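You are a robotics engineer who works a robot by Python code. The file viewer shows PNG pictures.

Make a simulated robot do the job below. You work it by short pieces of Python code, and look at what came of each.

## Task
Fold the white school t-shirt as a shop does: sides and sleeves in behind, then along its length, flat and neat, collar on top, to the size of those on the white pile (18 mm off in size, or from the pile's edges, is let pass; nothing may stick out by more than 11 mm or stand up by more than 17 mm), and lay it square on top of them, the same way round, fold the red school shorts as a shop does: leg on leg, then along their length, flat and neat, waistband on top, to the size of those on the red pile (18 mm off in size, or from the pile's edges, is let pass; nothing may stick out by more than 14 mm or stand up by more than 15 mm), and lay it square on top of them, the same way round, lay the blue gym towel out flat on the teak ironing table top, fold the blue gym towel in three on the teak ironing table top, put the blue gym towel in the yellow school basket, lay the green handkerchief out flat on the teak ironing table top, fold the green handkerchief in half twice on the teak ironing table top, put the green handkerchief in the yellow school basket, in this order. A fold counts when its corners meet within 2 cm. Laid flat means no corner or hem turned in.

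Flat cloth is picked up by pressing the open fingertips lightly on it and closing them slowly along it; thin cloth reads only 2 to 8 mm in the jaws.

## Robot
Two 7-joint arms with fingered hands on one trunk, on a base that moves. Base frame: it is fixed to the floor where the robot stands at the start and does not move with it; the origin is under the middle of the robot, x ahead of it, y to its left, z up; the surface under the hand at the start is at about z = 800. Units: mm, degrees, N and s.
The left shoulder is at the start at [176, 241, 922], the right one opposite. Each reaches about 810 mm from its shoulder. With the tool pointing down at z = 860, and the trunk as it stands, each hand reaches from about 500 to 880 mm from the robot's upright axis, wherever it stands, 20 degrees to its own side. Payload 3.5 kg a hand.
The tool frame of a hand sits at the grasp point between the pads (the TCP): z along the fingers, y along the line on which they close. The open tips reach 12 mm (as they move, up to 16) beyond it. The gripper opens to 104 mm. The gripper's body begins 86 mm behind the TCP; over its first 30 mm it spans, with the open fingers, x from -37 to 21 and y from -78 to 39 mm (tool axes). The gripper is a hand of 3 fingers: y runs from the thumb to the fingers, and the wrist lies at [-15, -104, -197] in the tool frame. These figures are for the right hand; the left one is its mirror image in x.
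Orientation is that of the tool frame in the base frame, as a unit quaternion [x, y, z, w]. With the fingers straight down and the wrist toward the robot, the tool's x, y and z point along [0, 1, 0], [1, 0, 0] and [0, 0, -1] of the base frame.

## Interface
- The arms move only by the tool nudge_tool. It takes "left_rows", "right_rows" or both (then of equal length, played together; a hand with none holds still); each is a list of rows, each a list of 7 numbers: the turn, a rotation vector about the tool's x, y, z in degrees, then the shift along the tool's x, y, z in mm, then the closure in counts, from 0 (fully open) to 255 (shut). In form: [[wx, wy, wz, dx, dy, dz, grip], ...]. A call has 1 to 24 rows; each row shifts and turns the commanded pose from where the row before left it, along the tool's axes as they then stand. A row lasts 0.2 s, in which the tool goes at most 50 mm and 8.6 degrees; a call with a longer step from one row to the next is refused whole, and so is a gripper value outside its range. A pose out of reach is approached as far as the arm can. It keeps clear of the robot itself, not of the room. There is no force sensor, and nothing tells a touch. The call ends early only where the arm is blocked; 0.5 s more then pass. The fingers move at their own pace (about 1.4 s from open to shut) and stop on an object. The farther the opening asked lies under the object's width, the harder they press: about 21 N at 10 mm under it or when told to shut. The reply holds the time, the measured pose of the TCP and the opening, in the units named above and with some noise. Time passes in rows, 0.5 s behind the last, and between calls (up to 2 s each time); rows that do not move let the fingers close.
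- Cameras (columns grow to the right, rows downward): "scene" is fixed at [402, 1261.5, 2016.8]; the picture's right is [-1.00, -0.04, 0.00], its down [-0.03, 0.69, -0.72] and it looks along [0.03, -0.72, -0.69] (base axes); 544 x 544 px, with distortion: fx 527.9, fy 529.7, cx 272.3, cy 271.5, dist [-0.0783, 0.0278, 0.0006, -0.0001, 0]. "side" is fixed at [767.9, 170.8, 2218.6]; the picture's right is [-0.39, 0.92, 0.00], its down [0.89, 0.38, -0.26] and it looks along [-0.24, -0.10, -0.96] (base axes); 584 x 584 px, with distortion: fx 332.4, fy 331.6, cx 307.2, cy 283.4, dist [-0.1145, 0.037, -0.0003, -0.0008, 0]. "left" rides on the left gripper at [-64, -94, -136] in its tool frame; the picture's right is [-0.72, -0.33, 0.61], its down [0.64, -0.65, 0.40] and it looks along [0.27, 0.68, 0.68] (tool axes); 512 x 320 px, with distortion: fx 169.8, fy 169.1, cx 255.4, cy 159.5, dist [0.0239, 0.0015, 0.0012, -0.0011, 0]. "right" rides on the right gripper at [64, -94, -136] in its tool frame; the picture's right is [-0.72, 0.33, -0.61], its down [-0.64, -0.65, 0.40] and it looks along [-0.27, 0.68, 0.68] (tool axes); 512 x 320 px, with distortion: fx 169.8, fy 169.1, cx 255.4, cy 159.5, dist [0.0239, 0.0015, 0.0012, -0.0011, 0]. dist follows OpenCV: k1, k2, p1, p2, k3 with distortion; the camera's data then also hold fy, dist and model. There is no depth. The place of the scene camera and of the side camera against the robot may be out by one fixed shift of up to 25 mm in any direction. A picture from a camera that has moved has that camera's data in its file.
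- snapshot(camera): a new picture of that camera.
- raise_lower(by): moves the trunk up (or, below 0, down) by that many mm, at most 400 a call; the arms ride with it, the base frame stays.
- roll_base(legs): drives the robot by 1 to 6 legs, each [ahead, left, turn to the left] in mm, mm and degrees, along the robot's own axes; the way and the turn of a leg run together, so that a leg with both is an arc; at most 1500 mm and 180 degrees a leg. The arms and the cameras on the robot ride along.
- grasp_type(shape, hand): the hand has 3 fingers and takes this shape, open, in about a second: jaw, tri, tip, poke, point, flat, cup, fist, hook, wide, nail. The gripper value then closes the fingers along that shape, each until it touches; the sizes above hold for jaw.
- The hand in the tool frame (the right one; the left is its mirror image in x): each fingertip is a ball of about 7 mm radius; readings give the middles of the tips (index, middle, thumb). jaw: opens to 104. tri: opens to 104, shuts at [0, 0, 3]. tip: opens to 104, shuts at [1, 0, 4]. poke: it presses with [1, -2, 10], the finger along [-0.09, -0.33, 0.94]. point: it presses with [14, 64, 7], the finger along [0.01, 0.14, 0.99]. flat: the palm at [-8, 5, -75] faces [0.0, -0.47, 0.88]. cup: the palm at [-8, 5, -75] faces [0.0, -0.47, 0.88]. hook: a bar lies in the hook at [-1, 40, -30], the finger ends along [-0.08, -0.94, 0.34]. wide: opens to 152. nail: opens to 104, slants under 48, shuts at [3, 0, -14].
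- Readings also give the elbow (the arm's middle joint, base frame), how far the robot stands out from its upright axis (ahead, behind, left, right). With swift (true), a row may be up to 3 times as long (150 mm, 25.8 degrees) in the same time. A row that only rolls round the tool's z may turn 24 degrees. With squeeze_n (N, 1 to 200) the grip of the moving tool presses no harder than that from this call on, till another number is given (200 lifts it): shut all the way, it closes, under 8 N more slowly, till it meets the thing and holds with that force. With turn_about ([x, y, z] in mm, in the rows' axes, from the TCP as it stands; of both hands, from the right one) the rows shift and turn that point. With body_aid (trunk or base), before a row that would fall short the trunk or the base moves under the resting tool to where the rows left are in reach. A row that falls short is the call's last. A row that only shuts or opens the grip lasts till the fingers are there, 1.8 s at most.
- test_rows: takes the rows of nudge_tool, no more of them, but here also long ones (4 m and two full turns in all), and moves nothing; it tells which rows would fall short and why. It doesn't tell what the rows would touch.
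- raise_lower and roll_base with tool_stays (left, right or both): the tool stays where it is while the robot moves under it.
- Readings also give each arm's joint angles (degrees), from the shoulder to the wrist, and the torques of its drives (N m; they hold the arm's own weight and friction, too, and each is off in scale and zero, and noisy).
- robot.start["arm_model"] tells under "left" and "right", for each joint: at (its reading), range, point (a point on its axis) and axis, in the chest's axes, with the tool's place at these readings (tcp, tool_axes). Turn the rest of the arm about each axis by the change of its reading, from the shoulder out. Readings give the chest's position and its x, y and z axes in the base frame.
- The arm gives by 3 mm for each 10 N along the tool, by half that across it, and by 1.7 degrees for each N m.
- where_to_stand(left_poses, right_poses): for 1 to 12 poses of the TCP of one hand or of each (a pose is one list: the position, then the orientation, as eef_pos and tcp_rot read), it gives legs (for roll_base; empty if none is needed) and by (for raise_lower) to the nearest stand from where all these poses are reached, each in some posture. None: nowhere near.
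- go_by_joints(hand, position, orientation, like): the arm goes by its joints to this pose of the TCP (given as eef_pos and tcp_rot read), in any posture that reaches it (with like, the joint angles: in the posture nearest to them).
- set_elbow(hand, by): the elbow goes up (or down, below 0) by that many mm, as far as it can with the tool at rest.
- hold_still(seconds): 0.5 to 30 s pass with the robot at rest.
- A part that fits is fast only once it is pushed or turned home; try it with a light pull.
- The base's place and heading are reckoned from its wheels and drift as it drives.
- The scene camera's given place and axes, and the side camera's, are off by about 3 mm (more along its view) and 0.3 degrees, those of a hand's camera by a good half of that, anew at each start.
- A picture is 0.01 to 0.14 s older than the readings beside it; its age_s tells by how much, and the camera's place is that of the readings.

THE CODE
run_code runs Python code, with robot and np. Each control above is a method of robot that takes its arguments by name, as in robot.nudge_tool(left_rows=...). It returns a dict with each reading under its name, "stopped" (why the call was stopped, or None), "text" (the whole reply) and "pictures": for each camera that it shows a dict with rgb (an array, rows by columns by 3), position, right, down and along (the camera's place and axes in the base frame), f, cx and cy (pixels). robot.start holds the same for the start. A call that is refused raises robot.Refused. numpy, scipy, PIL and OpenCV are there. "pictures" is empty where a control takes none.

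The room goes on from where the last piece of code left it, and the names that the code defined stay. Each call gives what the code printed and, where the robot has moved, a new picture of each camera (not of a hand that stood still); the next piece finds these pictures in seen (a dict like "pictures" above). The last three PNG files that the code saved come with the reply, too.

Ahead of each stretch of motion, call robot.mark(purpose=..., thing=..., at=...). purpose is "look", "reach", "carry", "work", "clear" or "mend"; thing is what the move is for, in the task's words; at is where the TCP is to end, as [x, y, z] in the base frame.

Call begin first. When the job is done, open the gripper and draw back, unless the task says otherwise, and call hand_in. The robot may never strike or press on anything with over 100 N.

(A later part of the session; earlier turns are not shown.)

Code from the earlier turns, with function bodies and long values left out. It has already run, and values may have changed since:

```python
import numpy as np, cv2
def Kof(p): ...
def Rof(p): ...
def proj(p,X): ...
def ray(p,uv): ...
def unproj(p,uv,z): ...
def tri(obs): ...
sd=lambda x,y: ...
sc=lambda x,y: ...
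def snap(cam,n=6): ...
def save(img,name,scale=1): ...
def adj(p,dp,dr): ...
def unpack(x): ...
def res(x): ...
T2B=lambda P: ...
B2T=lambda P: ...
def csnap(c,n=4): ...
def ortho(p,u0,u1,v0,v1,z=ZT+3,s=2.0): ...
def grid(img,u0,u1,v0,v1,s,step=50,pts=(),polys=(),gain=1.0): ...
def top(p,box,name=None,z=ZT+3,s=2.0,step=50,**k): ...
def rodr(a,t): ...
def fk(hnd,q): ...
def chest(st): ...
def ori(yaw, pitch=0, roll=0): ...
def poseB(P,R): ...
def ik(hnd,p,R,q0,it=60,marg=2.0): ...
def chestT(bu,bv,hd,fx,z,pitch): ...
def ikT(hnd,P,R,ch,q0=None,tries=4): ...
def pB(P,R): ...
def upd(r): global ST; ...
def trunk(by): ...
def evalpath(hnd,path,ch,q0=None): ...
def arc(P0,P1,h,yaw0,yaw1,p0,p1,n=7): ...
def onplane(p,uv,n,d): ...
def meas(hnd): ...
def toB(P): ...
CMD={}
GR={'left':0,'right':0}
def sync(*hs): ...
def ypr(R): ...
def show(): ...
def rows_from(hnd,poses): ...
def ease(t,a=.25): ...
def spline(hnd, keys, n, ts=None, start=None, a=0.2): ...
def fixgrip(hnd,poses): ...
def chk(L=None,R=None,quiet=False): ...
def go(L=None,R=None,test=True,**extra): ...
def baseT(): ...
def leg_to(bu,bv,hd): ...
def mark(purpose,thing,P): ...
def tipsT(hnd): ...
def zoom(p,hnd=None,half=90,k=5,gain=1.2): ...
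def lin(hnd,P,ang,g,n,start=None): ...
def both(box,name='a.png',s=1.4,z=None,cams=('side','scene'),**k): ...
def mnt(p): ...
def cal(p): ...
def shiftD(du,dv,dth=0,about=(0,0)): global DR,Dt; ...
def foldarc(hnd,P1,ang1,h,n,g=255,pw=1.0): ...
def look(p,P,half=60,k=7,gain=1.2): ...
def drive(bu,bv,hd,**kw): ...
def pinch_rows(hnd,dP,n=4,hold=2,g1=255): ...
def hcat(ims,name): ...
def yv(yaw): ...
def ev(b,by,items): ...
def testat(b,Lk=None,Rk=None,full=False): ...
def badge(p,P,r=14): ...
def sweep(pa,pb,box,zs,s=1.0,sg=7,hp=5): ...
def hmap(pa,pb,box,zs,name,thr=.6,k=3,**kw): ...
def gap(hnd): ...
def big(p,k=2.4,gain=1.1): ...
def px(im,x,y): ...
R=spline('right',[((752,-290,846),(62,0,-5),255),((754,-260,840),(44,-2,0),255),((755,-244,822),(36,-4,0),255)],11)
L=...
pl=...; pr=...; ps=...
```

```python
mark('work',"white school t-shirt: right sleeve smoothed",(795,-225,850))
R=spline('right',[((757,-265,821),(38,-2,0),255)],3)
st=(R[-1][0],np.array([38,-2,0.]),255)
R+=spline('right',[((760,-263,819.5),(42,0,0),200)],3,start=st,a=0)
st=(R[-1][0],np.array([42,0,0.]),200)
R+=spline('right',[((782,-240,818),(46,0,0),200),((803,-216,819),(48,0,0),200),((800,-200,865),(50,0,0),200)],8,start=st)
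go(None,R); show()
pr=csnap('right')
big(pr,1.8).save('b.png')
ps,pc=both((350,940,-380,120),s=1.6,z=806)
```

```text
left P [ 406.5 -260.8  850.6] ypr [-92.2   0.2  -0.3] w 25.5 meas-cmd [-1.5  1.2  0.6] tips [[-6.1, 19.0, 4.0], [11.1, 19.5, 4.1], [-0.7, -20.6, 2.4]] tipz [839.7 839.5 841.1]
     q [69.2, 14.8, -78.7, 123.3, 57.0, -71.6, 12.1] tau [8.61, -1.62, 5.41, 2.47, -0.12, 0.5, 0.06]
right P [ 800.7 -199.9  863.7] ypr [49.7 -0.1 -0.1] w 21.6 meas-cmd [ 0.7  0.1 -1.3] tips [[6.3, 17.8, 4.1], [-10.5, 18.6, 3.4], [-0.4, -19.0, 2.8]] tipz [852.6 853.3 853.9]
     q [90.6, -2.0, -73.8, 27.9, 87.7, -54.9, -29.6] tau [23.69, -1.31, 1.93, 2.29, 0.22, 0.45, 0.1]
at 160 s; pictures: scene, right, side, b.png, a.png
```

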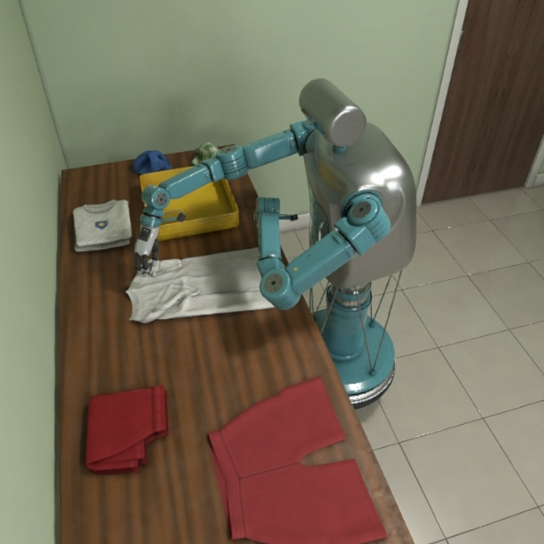

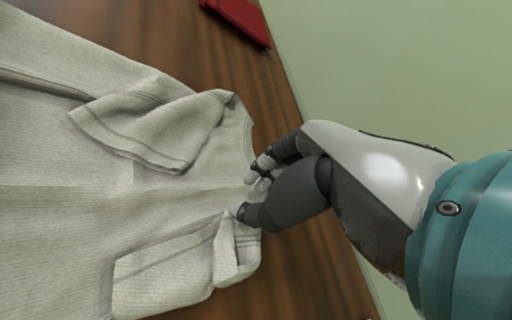

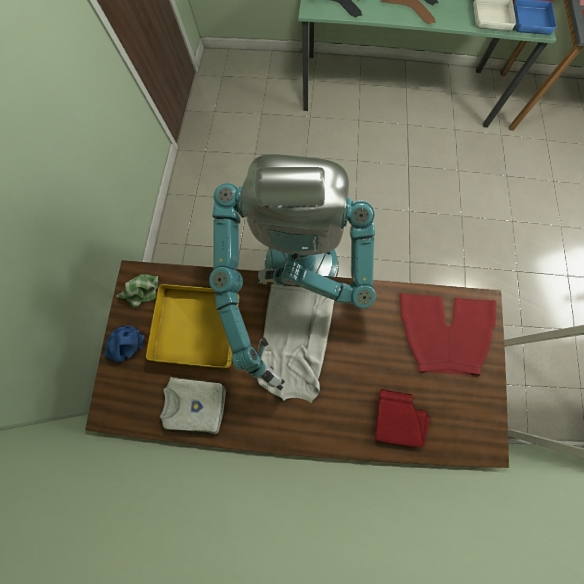

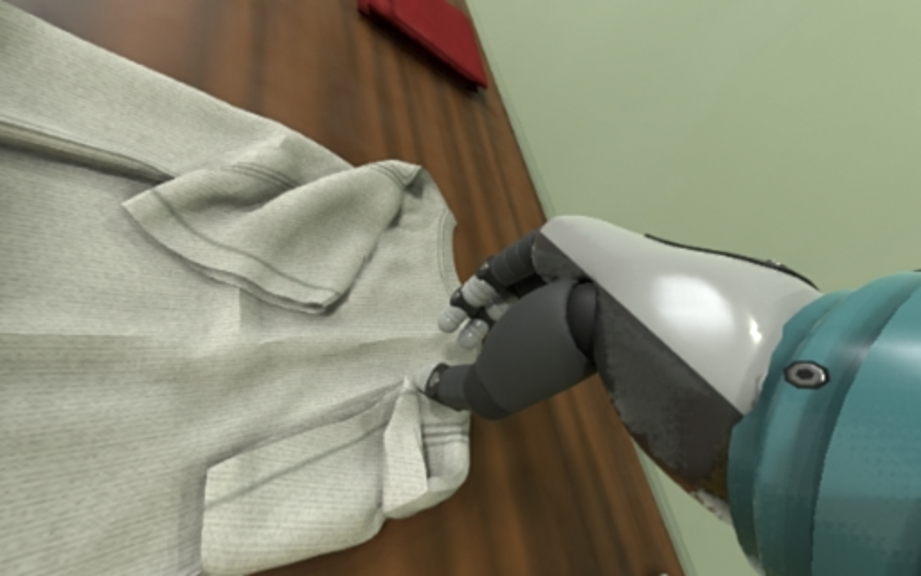

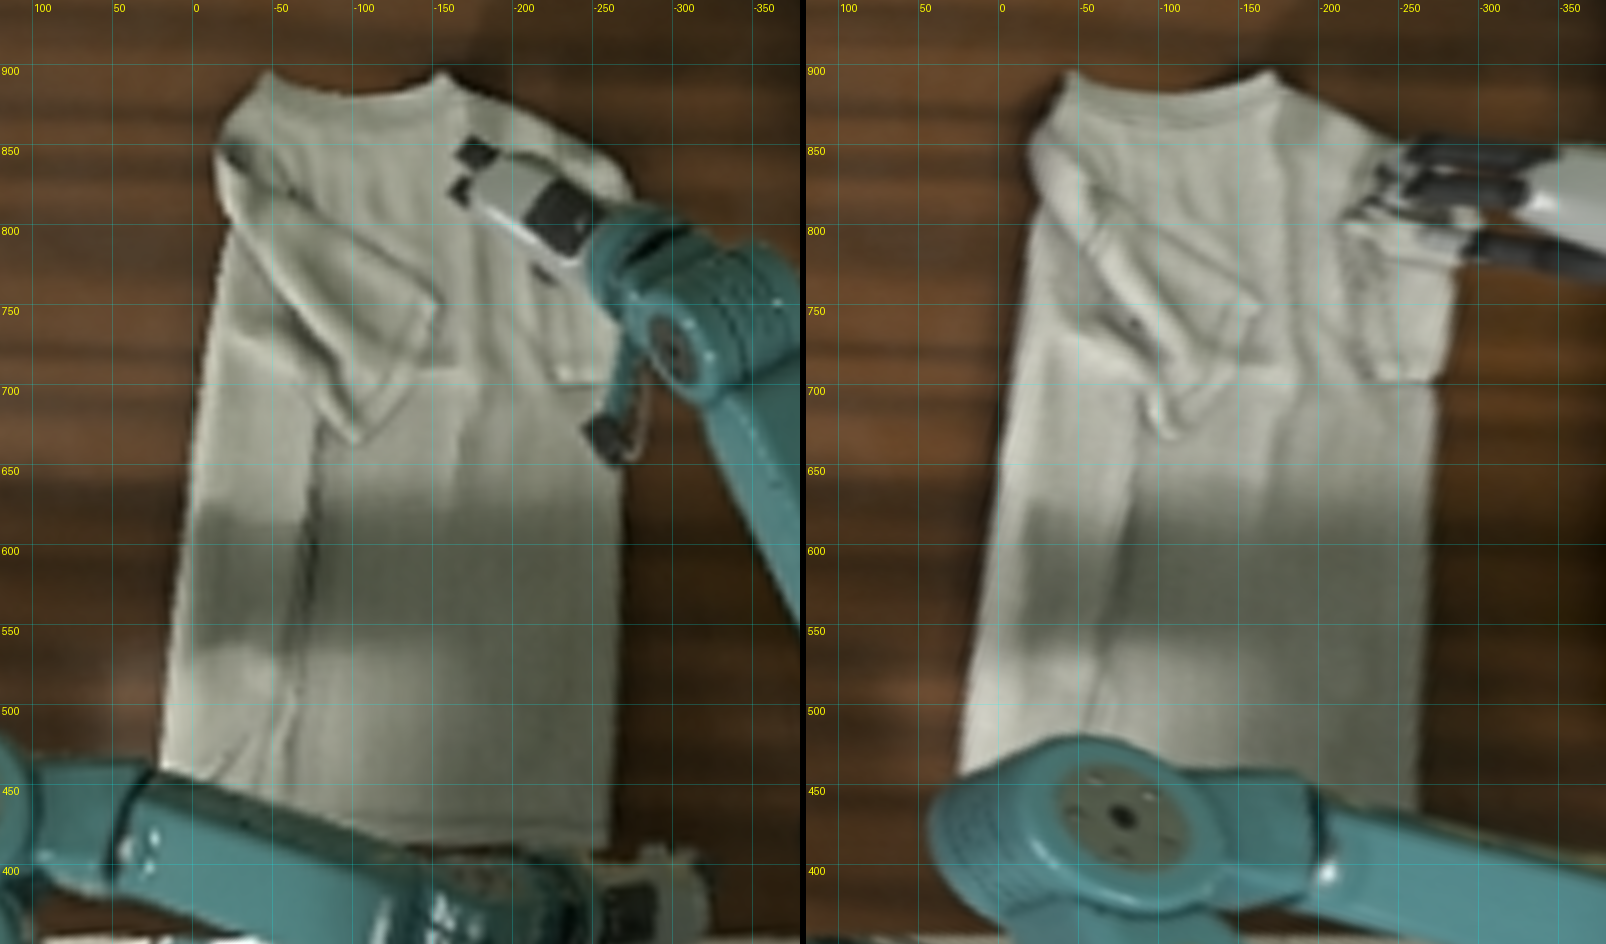

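```python
Lk=[((742,-140,817),(-60,0,0)),((750,-10,920),(-60,0,0)),((755,130,870),(-60,0,0)),((760,45,822),(-55,0,0)),((805,95,815),(-75,0,8)),((810,-85,825),(-75,0,8))]
Rk=[((440,-50,815),(90,0,0)),((435,25,865),(90,0,0)),((430,100,818),(90,0,0))]
for b in [(130,-20,-3),(130,0,-5),(135,10,-8),(140,0,-8),(125,20,-10),(140,20,-3)]:
    print(b,testat(b,Lk,Rk))
```

```text
(130, -20, -3) refused give rows for one hand, or as many for the one as for the other
(130, 0, -5) refused give rows for one hand, or as many for the one as for the other
(135, 10, -8) refused give rows for one hand, or as many for the one as for the other
(140, 0, -8) refused give rows for one hand, or as many for the one as for the other
(125, 20, -10) refused give rows for one hand, or as many for the one as for the other
(140, 20, -3) refused give rows for one hand, or as many for the one as for the other
at 160 s; pictures: none, as the robot has not moved
```

```python
Rk2=[Rk[0],Rk[1],Rk[2],Rk[2],Rk[2],((430,-55,820),(90,0,0))]
for b in [(130,-20,-3),(130,0,-5),(135,10,-8),(140,0,-8),(125,20,-10),(140,20,-3)]:
    print(b,testat(b,Lk,Rk2))
```

```text
(130, -20, -3) every row is in reach
(130, 0, -5) every row is in reach
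(135, 10, -8) every row is in reach
(140, 0, -8) right hand would fall short: row 3, 4, 5 (row 3: the arm would meet the robot's body; short by 21.0 mm and 0.0 degrees; the last pose is in reach with
(125, 20, -10) every row is in reach
(140, 20, -3) left hand would fall short: row 6 (row 6: the arm is stretched; short by 17.0 mm and 0.0 degrees; the last pose is in reach with the trunk moved by -2
at 160 s; pictures: scene, side
```

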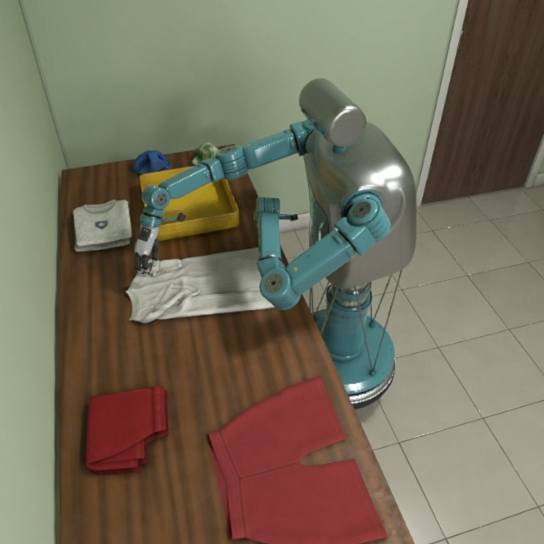

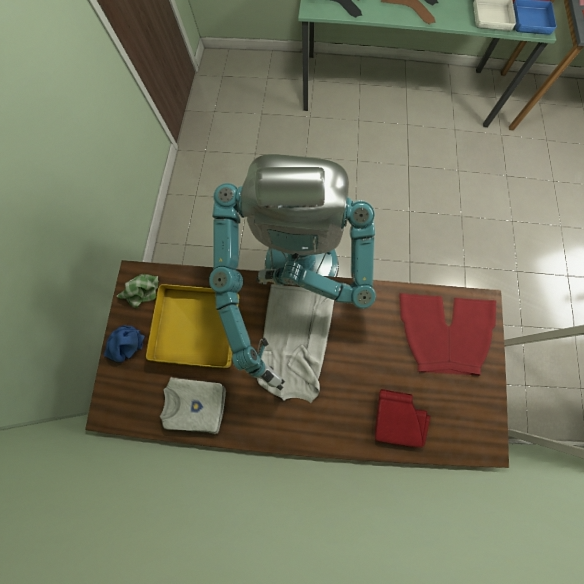

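```python
mark('mend',"white school t-shirt: left sleeve and hem corner",(738,-138,850))
drive(130,-15,-3)
L=spline('left',[((500,-10,885),(-80,0,0),190),((640,-30,895),(-66,0,0),185),((735,-132,852),(-60,0,0),185)],15)
R=spline('right',[((720,-170,900),(55,0,0),195),((550,-165,890),(75,0,0),185),((445,-58,845),(90,0,0),180)],15)
if chk(L,R):
    go(L,R); show()
    pl=csnap('left'); pr=csnap('right'); ps=csnap('side')
    hcat([top(pl,(640,900,-290,20),z=810,s=2.9,step=20,gain=1.2),top(ps,(640,900,-290,20),z=810,s=2.9,step=20)],'a.png')
    hcat([top(pr,(380,540,-130,50),z=806,s=4.5,step=20,gain=1.4),top(ps,(380,540,-130,50),z=806,s=4.5,step=20,gain=1.3)],'b.png')
    big(pl,2).save('c.png')
```

```text
base [129.8 -14.9  -3.4] t 161.2
left 15 max turn 3.9 max step 39.3
right 15 max turn 5.4 max step 44.2
every row is in reach
left fingertips at the last pose, as now bent (base frame): [[749.0, 88.0, 848.0], [760.0, 100.0, 848.0], [723.0, 118.0, 849.0]]
right fingertips at the last pose, as now bent (base frame): [[427.0, 99.0, 841.0], [443.0, 104.0, 841.0], [444.0, 66.0, 842.0]]
left P [ 735.3 -131.2  852.8] ypr [-60.  -0.   0.] w 29.0 meas-cmd [0.3 0.8 0.8] tips [[-6.1, 21.1, 4.1], [11.0, 20.1, 4.4], [-0.5, -22.0, 2.7]] tipz [841.7 841.4 843.1]
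     q [80.3, 1.4, -67.4, 59.9, 63.6, -60.3, -4.8] tau [13.1, -0.69, 4.95, 2.79, -0.02, 0.64, 0.11]
right P [444.1 -60.2 844.3] ypr [89.7  0.1 -0.1] w 29.0 meas-cmd [-0.9 -2.2 -0.7] tips [[6.0, 21.5, 4.2], [-10.7, 21.6, 3.7], [-0.3, -23.1, 2.7]] tipz [833.1 833.7 834.6]
     q [74.5, 38.7, -82.3, 133.5, 69.1, -60.2, -1.4] tau [12.41, 0.26, 3.35, 3.0, 0.08, 0.83, 0.09]
at 165 s; pictures: scene, right, left, side, a.png, b.png, c.png
```

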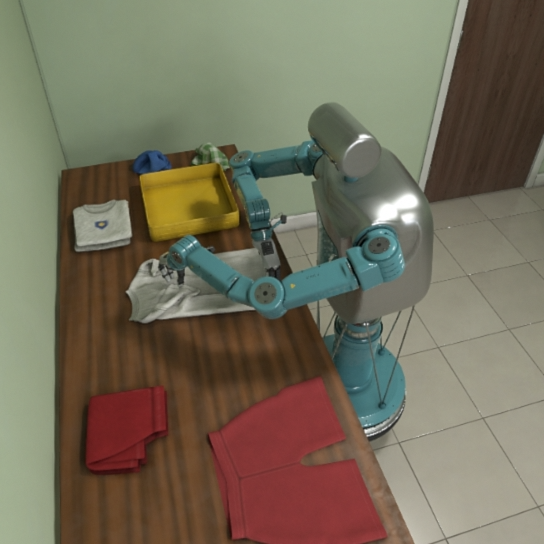

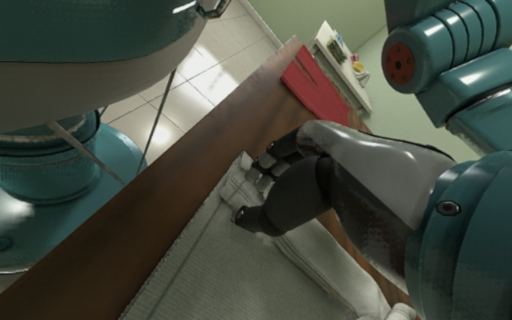

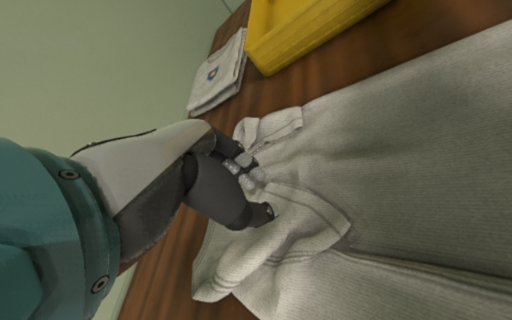

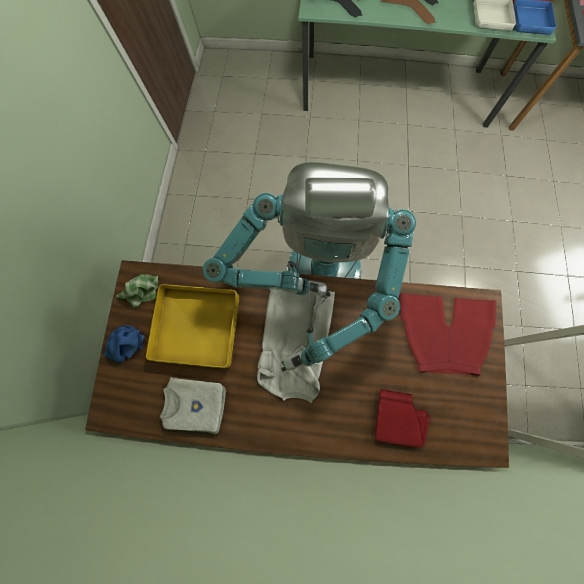

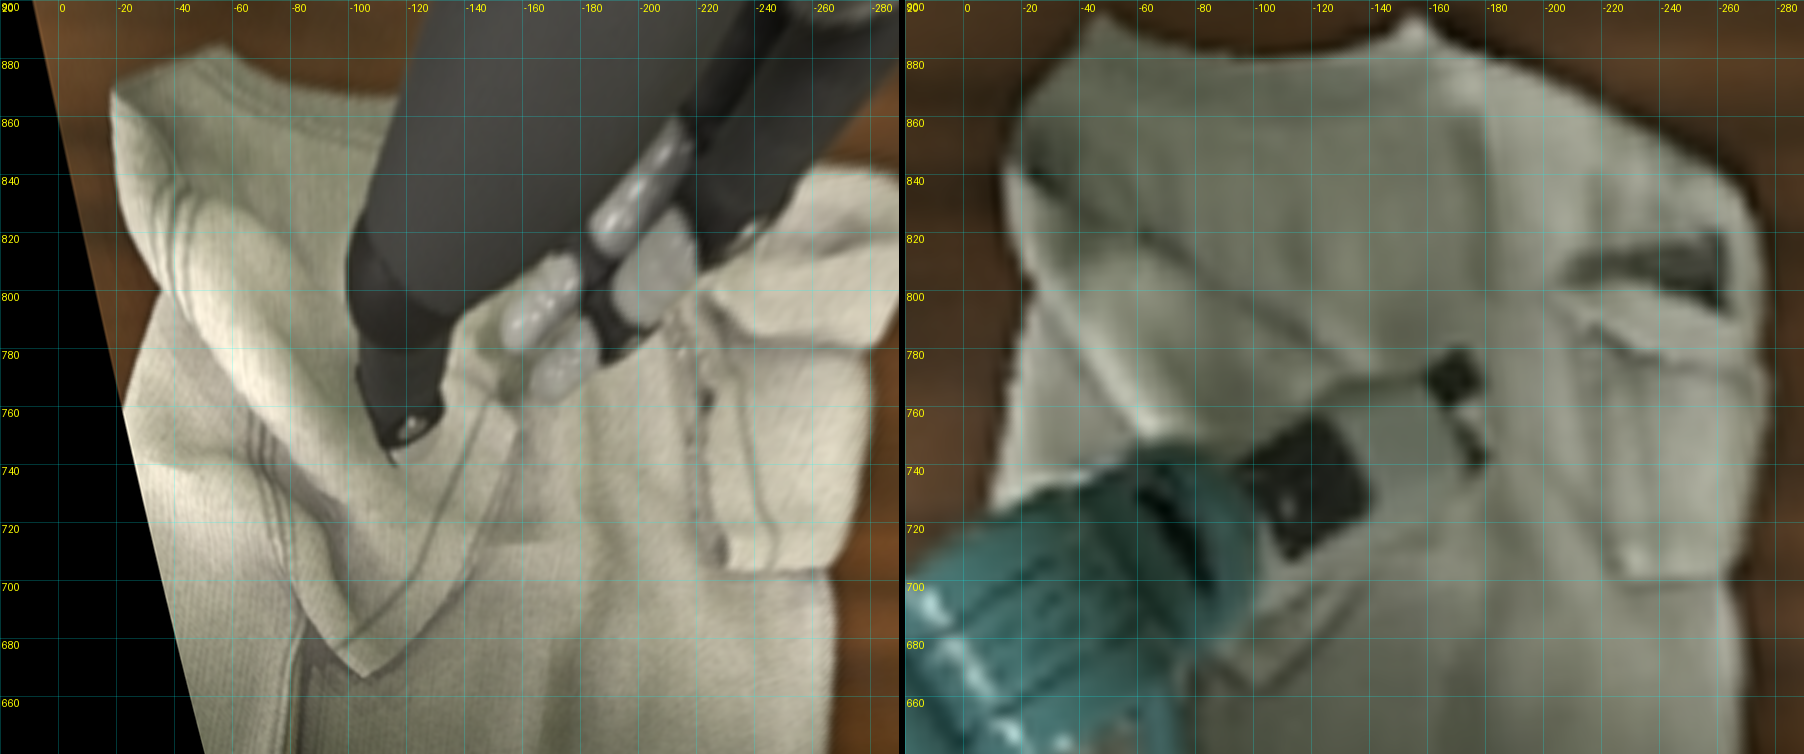

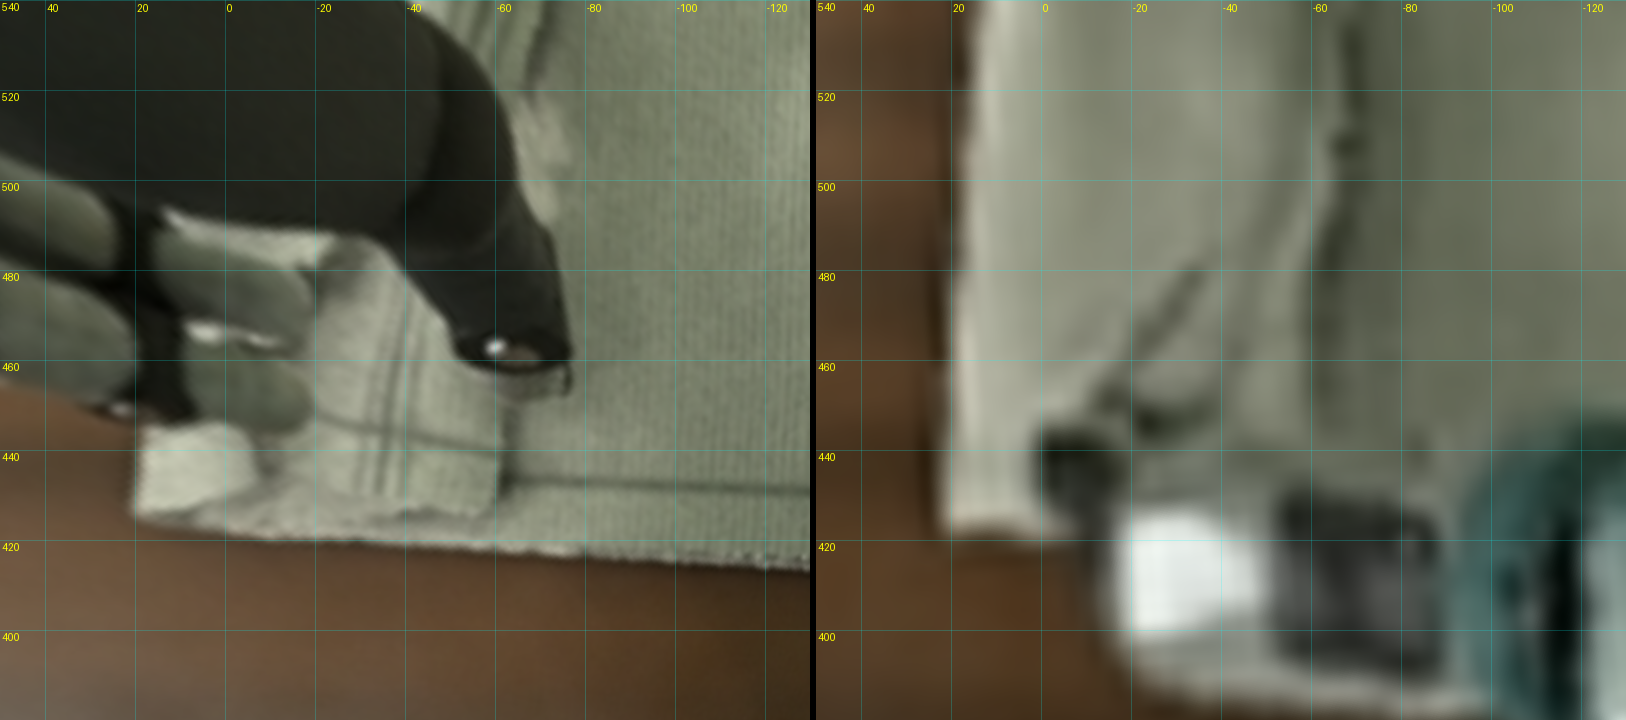

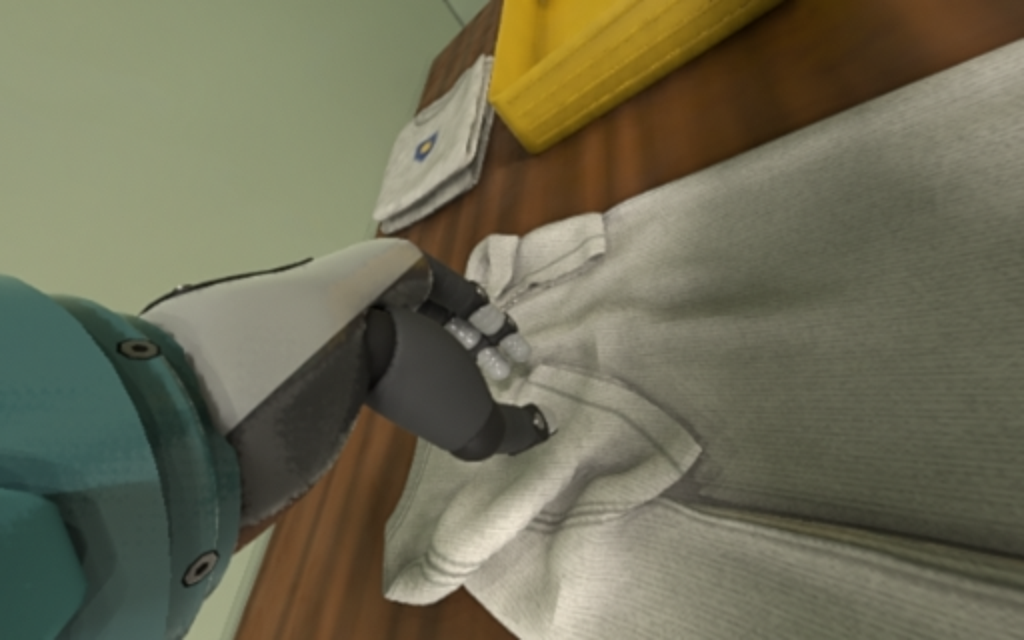

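```python
def pinch2(spec,nd=4,n=4,hold=3):
    out={}
    for h,(P,ang,g,dP) in spec.items():
        P=np.array(P,float); rows=spline(h,[(P,ang,g)],nd); rows+=[rows[-1]]
        cm,g0=CMD[h],GR[h]; CMD[h]=(P,ori(*ang)); GR[h]=g
        rows+=pinch_rows(h,dP,n=n,hold=hold); CMD[h]=cm; GR[h]=g0; out[h]=rows
    return out.get('left'),out.get('right')
L,R=pinch2({'left':((748,-141,816.5),(-60,0,0),185,(0,0,0)),'right':((445,-54,815),(90,0,0),180,6*yv(90))})
go(L,R); show(); print(gap('left'),gap('right'))
pl=csnap('left'); pr=csnap('right')
hcat([look(pl,(748,-141,812),50,8,1.2),look(pr,(445,-50,810),50,8,1.6)],'a.png')
```

```text
left P [ 748.6 -141.1  815.4] ypr [-60.   -0.1   0. ] w 7.4 meas-cmd [ 0.6 -0.1 -1.1] tips [[-7.6, 9.1, 3.6], [9.9, 7.6, 1.6], [-2.2, -5.1, -0.4]] tipz [804.8 806.8 808.8]
     q [80.9, -2.8, -73.2, 48.3, 69.5, -52.5, -10.5] tau [13.78, -1.96, 4.61, 2.38, 0.15, 0.51, 0.09]
right P [443.7 -47.6 815. ] ypr [89.7  0.1 -0.1] w 6.7 meas-cmd [-1.3  0.4 -0. ] tips [[5.8, 6.1, 1.7], [-11.2, 5.9, 1.2], [-0.1, 3.9, -3.5]] tipz [806.3 806.8 811.5]
     q [72.2, 36.3, -86.0, 130.2, 64.3, -57.5, -1.5] tau [12.4, 0.08, 3.08, 3.09, -0.03, 0.69, 0.15]
14.2 2.1999999999999997
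at 168 s; pictures: scene, right, left, side, a.png
```

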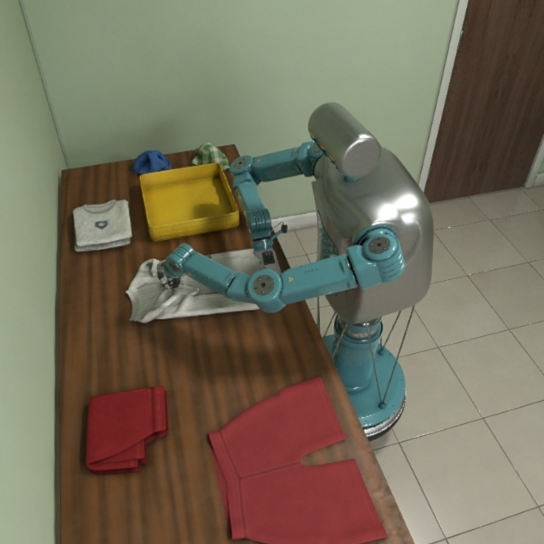

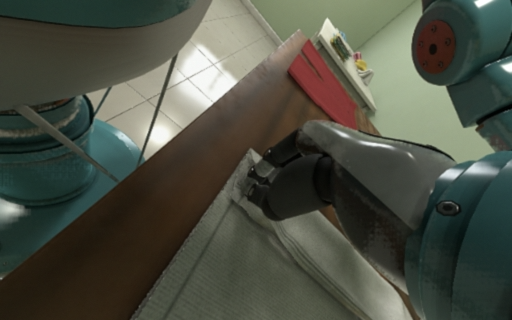

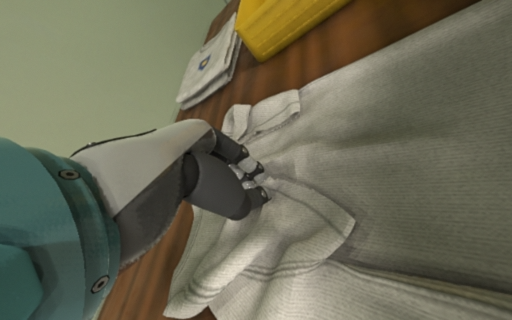

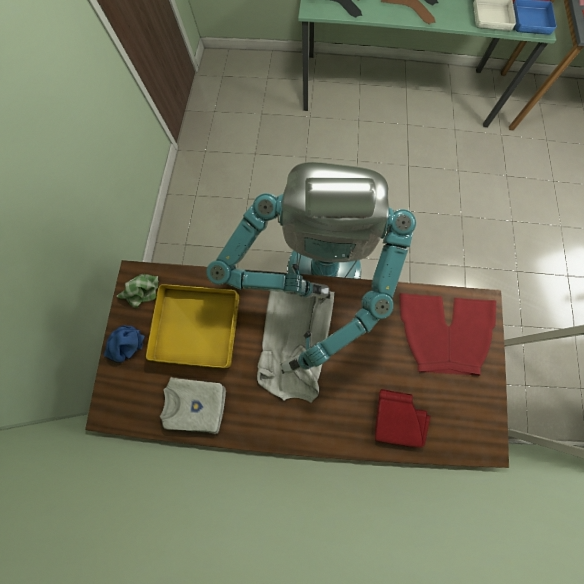

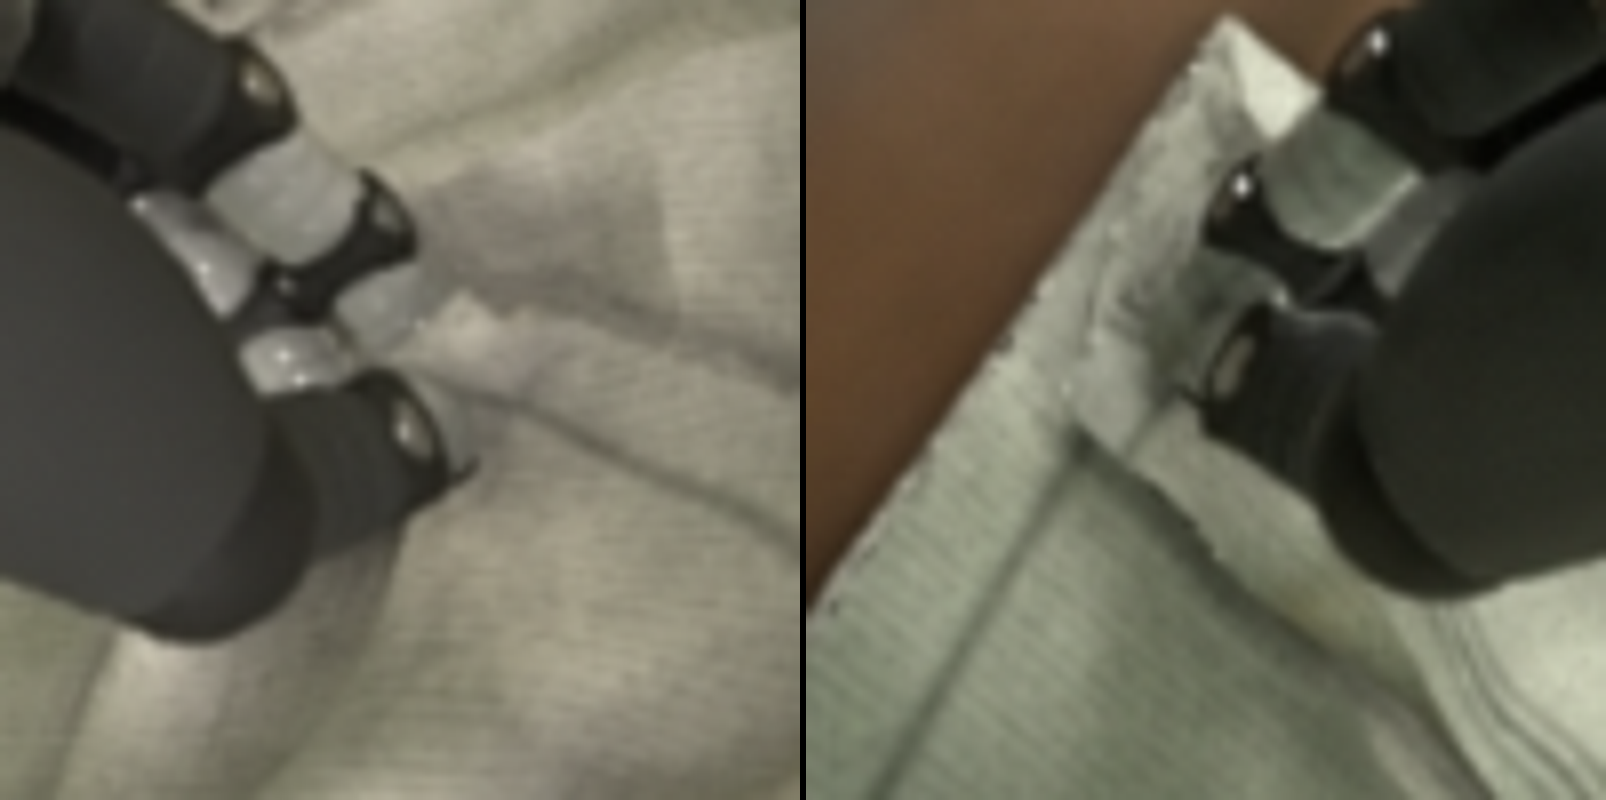

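```python
mark('mend',"white school t-shirt: left side opened",(760,128,862))
L=spline('left',[((750,-105,880),(-58,0,0),255),((754,-10,925),(-56,0,0),255),((758,80,900),(-54,0,0),255),((762,128,862),(-52,0,0),255)],17)
R=spline('right',[((441,20,815),(90,0,0),255),((437,100,814.5),(90,0,0),255),((436,118,815),(90,0,0),255)],17)
if chk(L,R):
    go(L,R); show(); print(gap('left'))
    pl=csnap('left'); pr=csnap('right')
    big(pl,1.8).save('b.png'); big(pr,1.8,1.4).save('c.png')
    ps,pc=both((350,940,-320,200),s=1.6,z=806)
```

```text
left 17 max turn 0.7 max step 26.3
right 17 max turn 0.0 max step 12.2
every row is in reach
left fingertips at the last pose, as now bent (base frame): [[686.0, 348.0, 859.0], [695.0, 364.0, 860.0], [678.0, 361.0, 862.0]]
right fingertips at the last pose, as now bent (base frame): [[367.0, 252.0, 813.0], [383.0, 257.0, 814.0], [373.0, 252.0, 817.0]]
left P [763.  128.2 861.5] ypr [-52.1   0.   -0.2] w 7.4 meas-cmd [ 1.   0.2 -0.5] tips [[-6.1, 9.1, 2.6], [9.9, 7.6, 1.6], [-1.6, -5.0, -0.3]] tipz [851.9 852.9 854.8]
     q [77.9, 39.4, -65.1, 80.2, 79.6, -59.9, -14.7] tau [11.89, 2.35, 6.46, 1.73, 0.11, 0.5, 0.08]
right P [435.  118.2 816.5] ypr [89.7  0.1 -0.1] w 0.2 meas-cmd [-1.   0.2  1.5] tips [[5.5, 2.3, 4.2], [-10.4, -0.1, 2.7], [-3.0, 1.3, 1.9]] tipz [805.3 806.8 807.6]
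     q [71.1, 2.8, -87.2, 109.0, 55.0, -63.8, 10.5] tau [13.04, -3.47, 3.5, 3.48, -0.12, 0.8, 0.19]
14.1
at 172 s; pictures: scene, right, left, side, b.png, c.png, a.png
```

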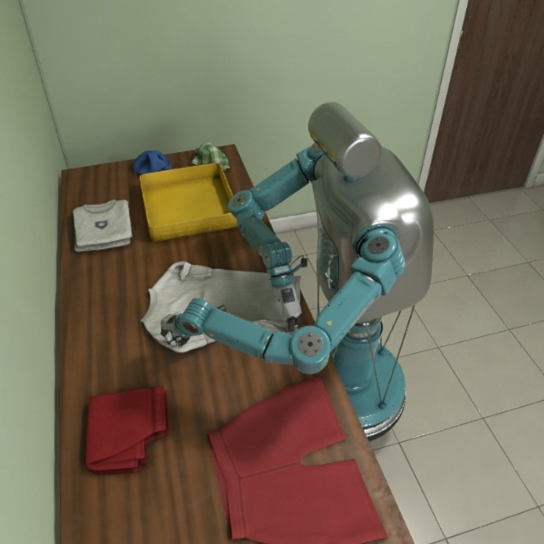

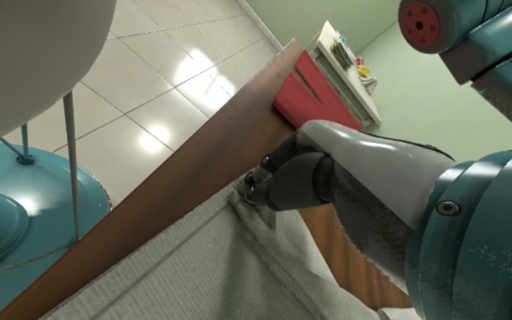

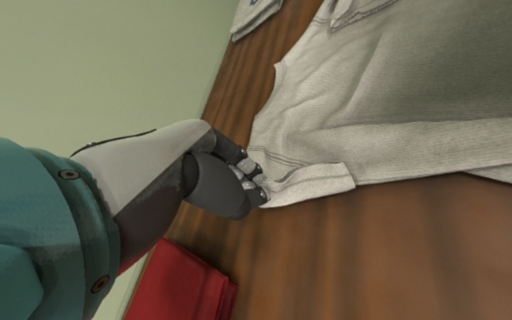

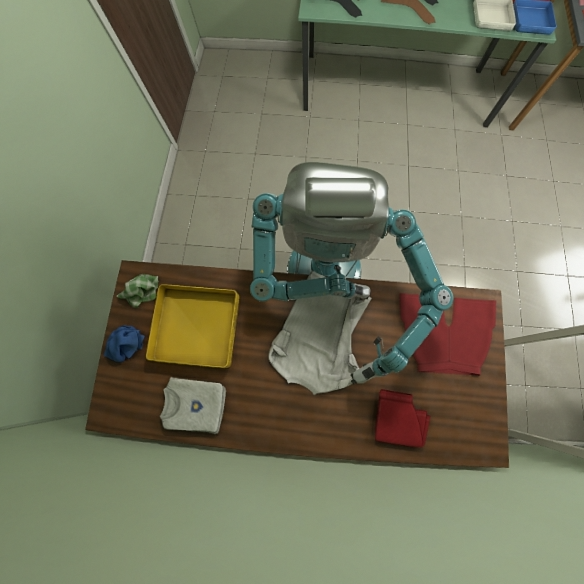

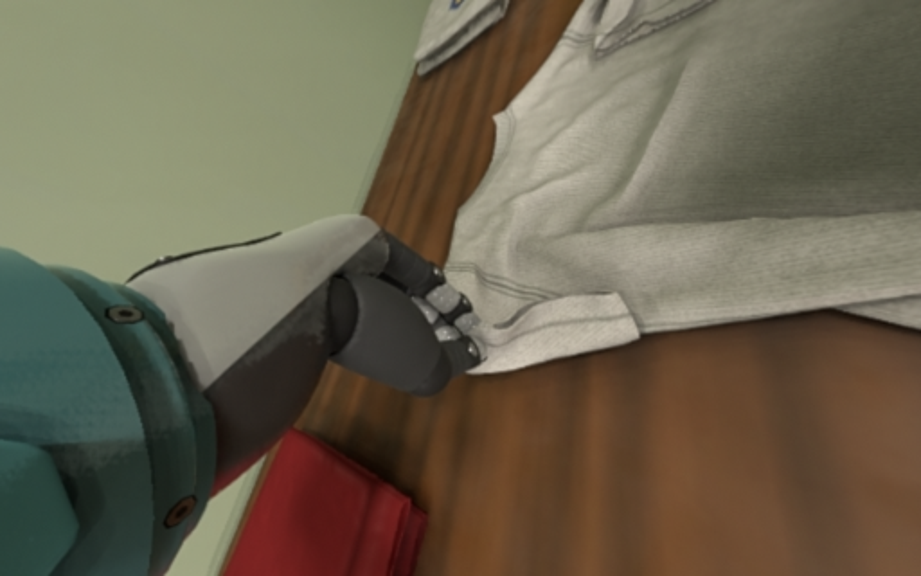

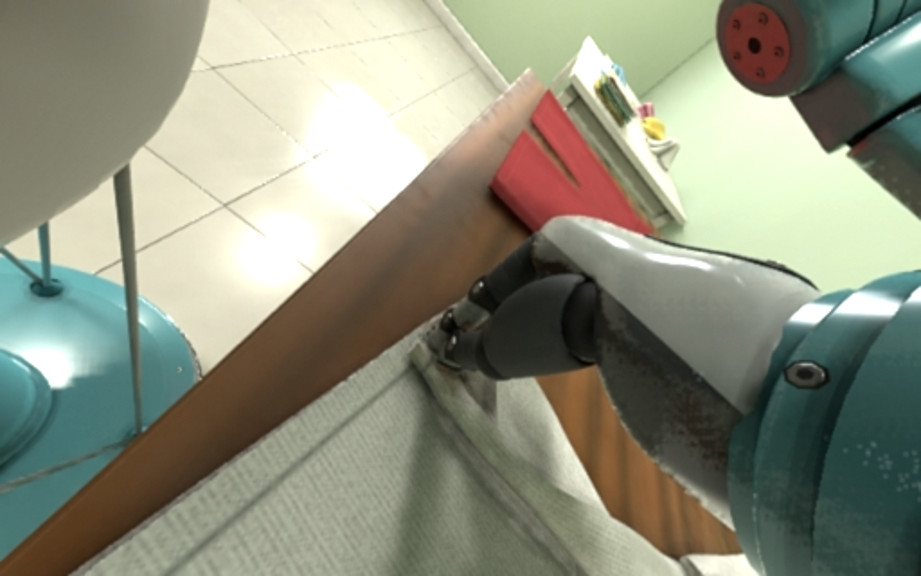

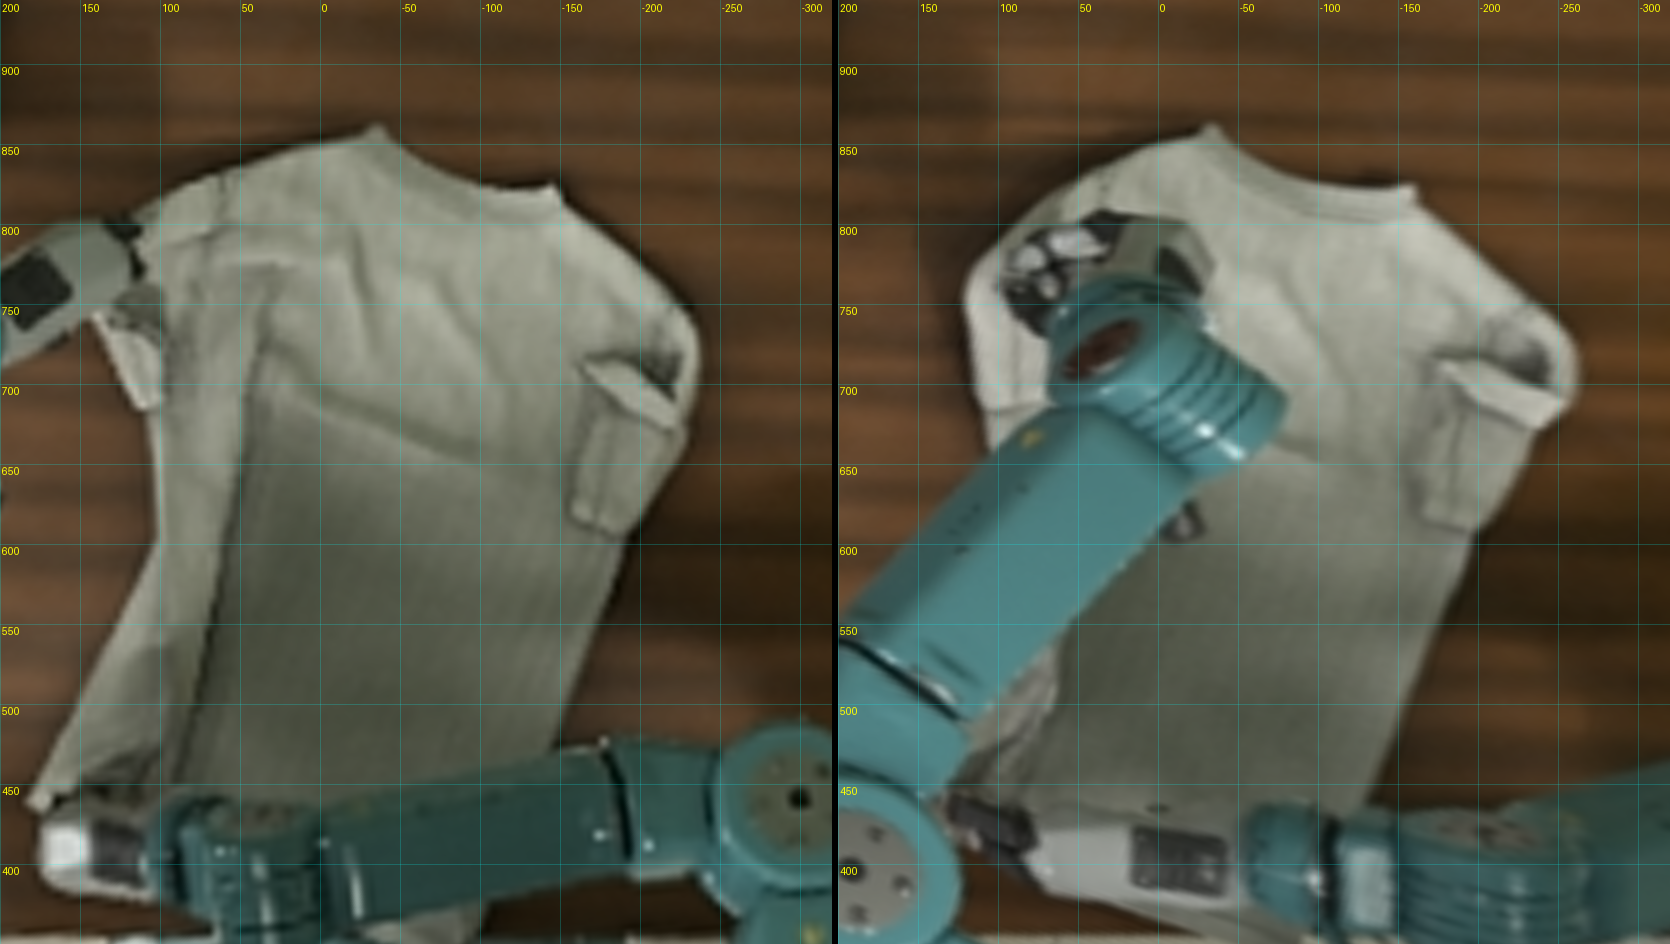

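```python
mark('mend',"white school t-shirt: left hem corner",(452,112,842))
R=spline('right',[((440,116,830),(86,0,0),220),((452,112,842),(75,0,0),175)],5)
go(None,R); show()
pr=csnap('right'); pl=csnap('left')
hcat([look(pr,(460,115,810),70,6,1.3),top(pr,(400,580,40,220),z=808,s=4.6,step=20,gain=1.3)],'b.png')
ps,pc=both((280,900,-280,220),s=1.6,z=806)
big(pr,2,1.2).save('c.png')
```

```text
left P [762.9 128.  861.5] ypr [-52.1  -0.1  -0.1] w 7.4 meas-cmd [ 0.9  0.  -0.5] tips [[-6.1, 9.1, 2.6], [9.9, 7.6, 1.6], [-1.6, -5.0, -0.3]] tipz [851.9 852.9 854.8]
     q [77.9, 39.4, -65.2, 80.3, 79.6, -59.9, -14.6] tau [12.64, 2.28, 6.35, 1.55, 0.15, 0.55, 0.07]
right P [451.1 113.5 841.3] ypr [75.   0.1 -0.1] w 31.9 meas-cmd [-0.9  1.5 -0.7] tips [[6.1, 23.2, 4.4], [-10.4, 22.5, 3.5], [0.0, -23.0, 2.8]] tipz [829.9 830.9 831.5]
     q [71.2, 2.9, -83.8, 113.7, 46.6, -72.0, 27.4] tau [13.77, -3.73, 3.38, 3.5, -0.18, 0.71, 0.09]
at 176 s; pictures: scene, right, side, b.png, a.png, c.png
```

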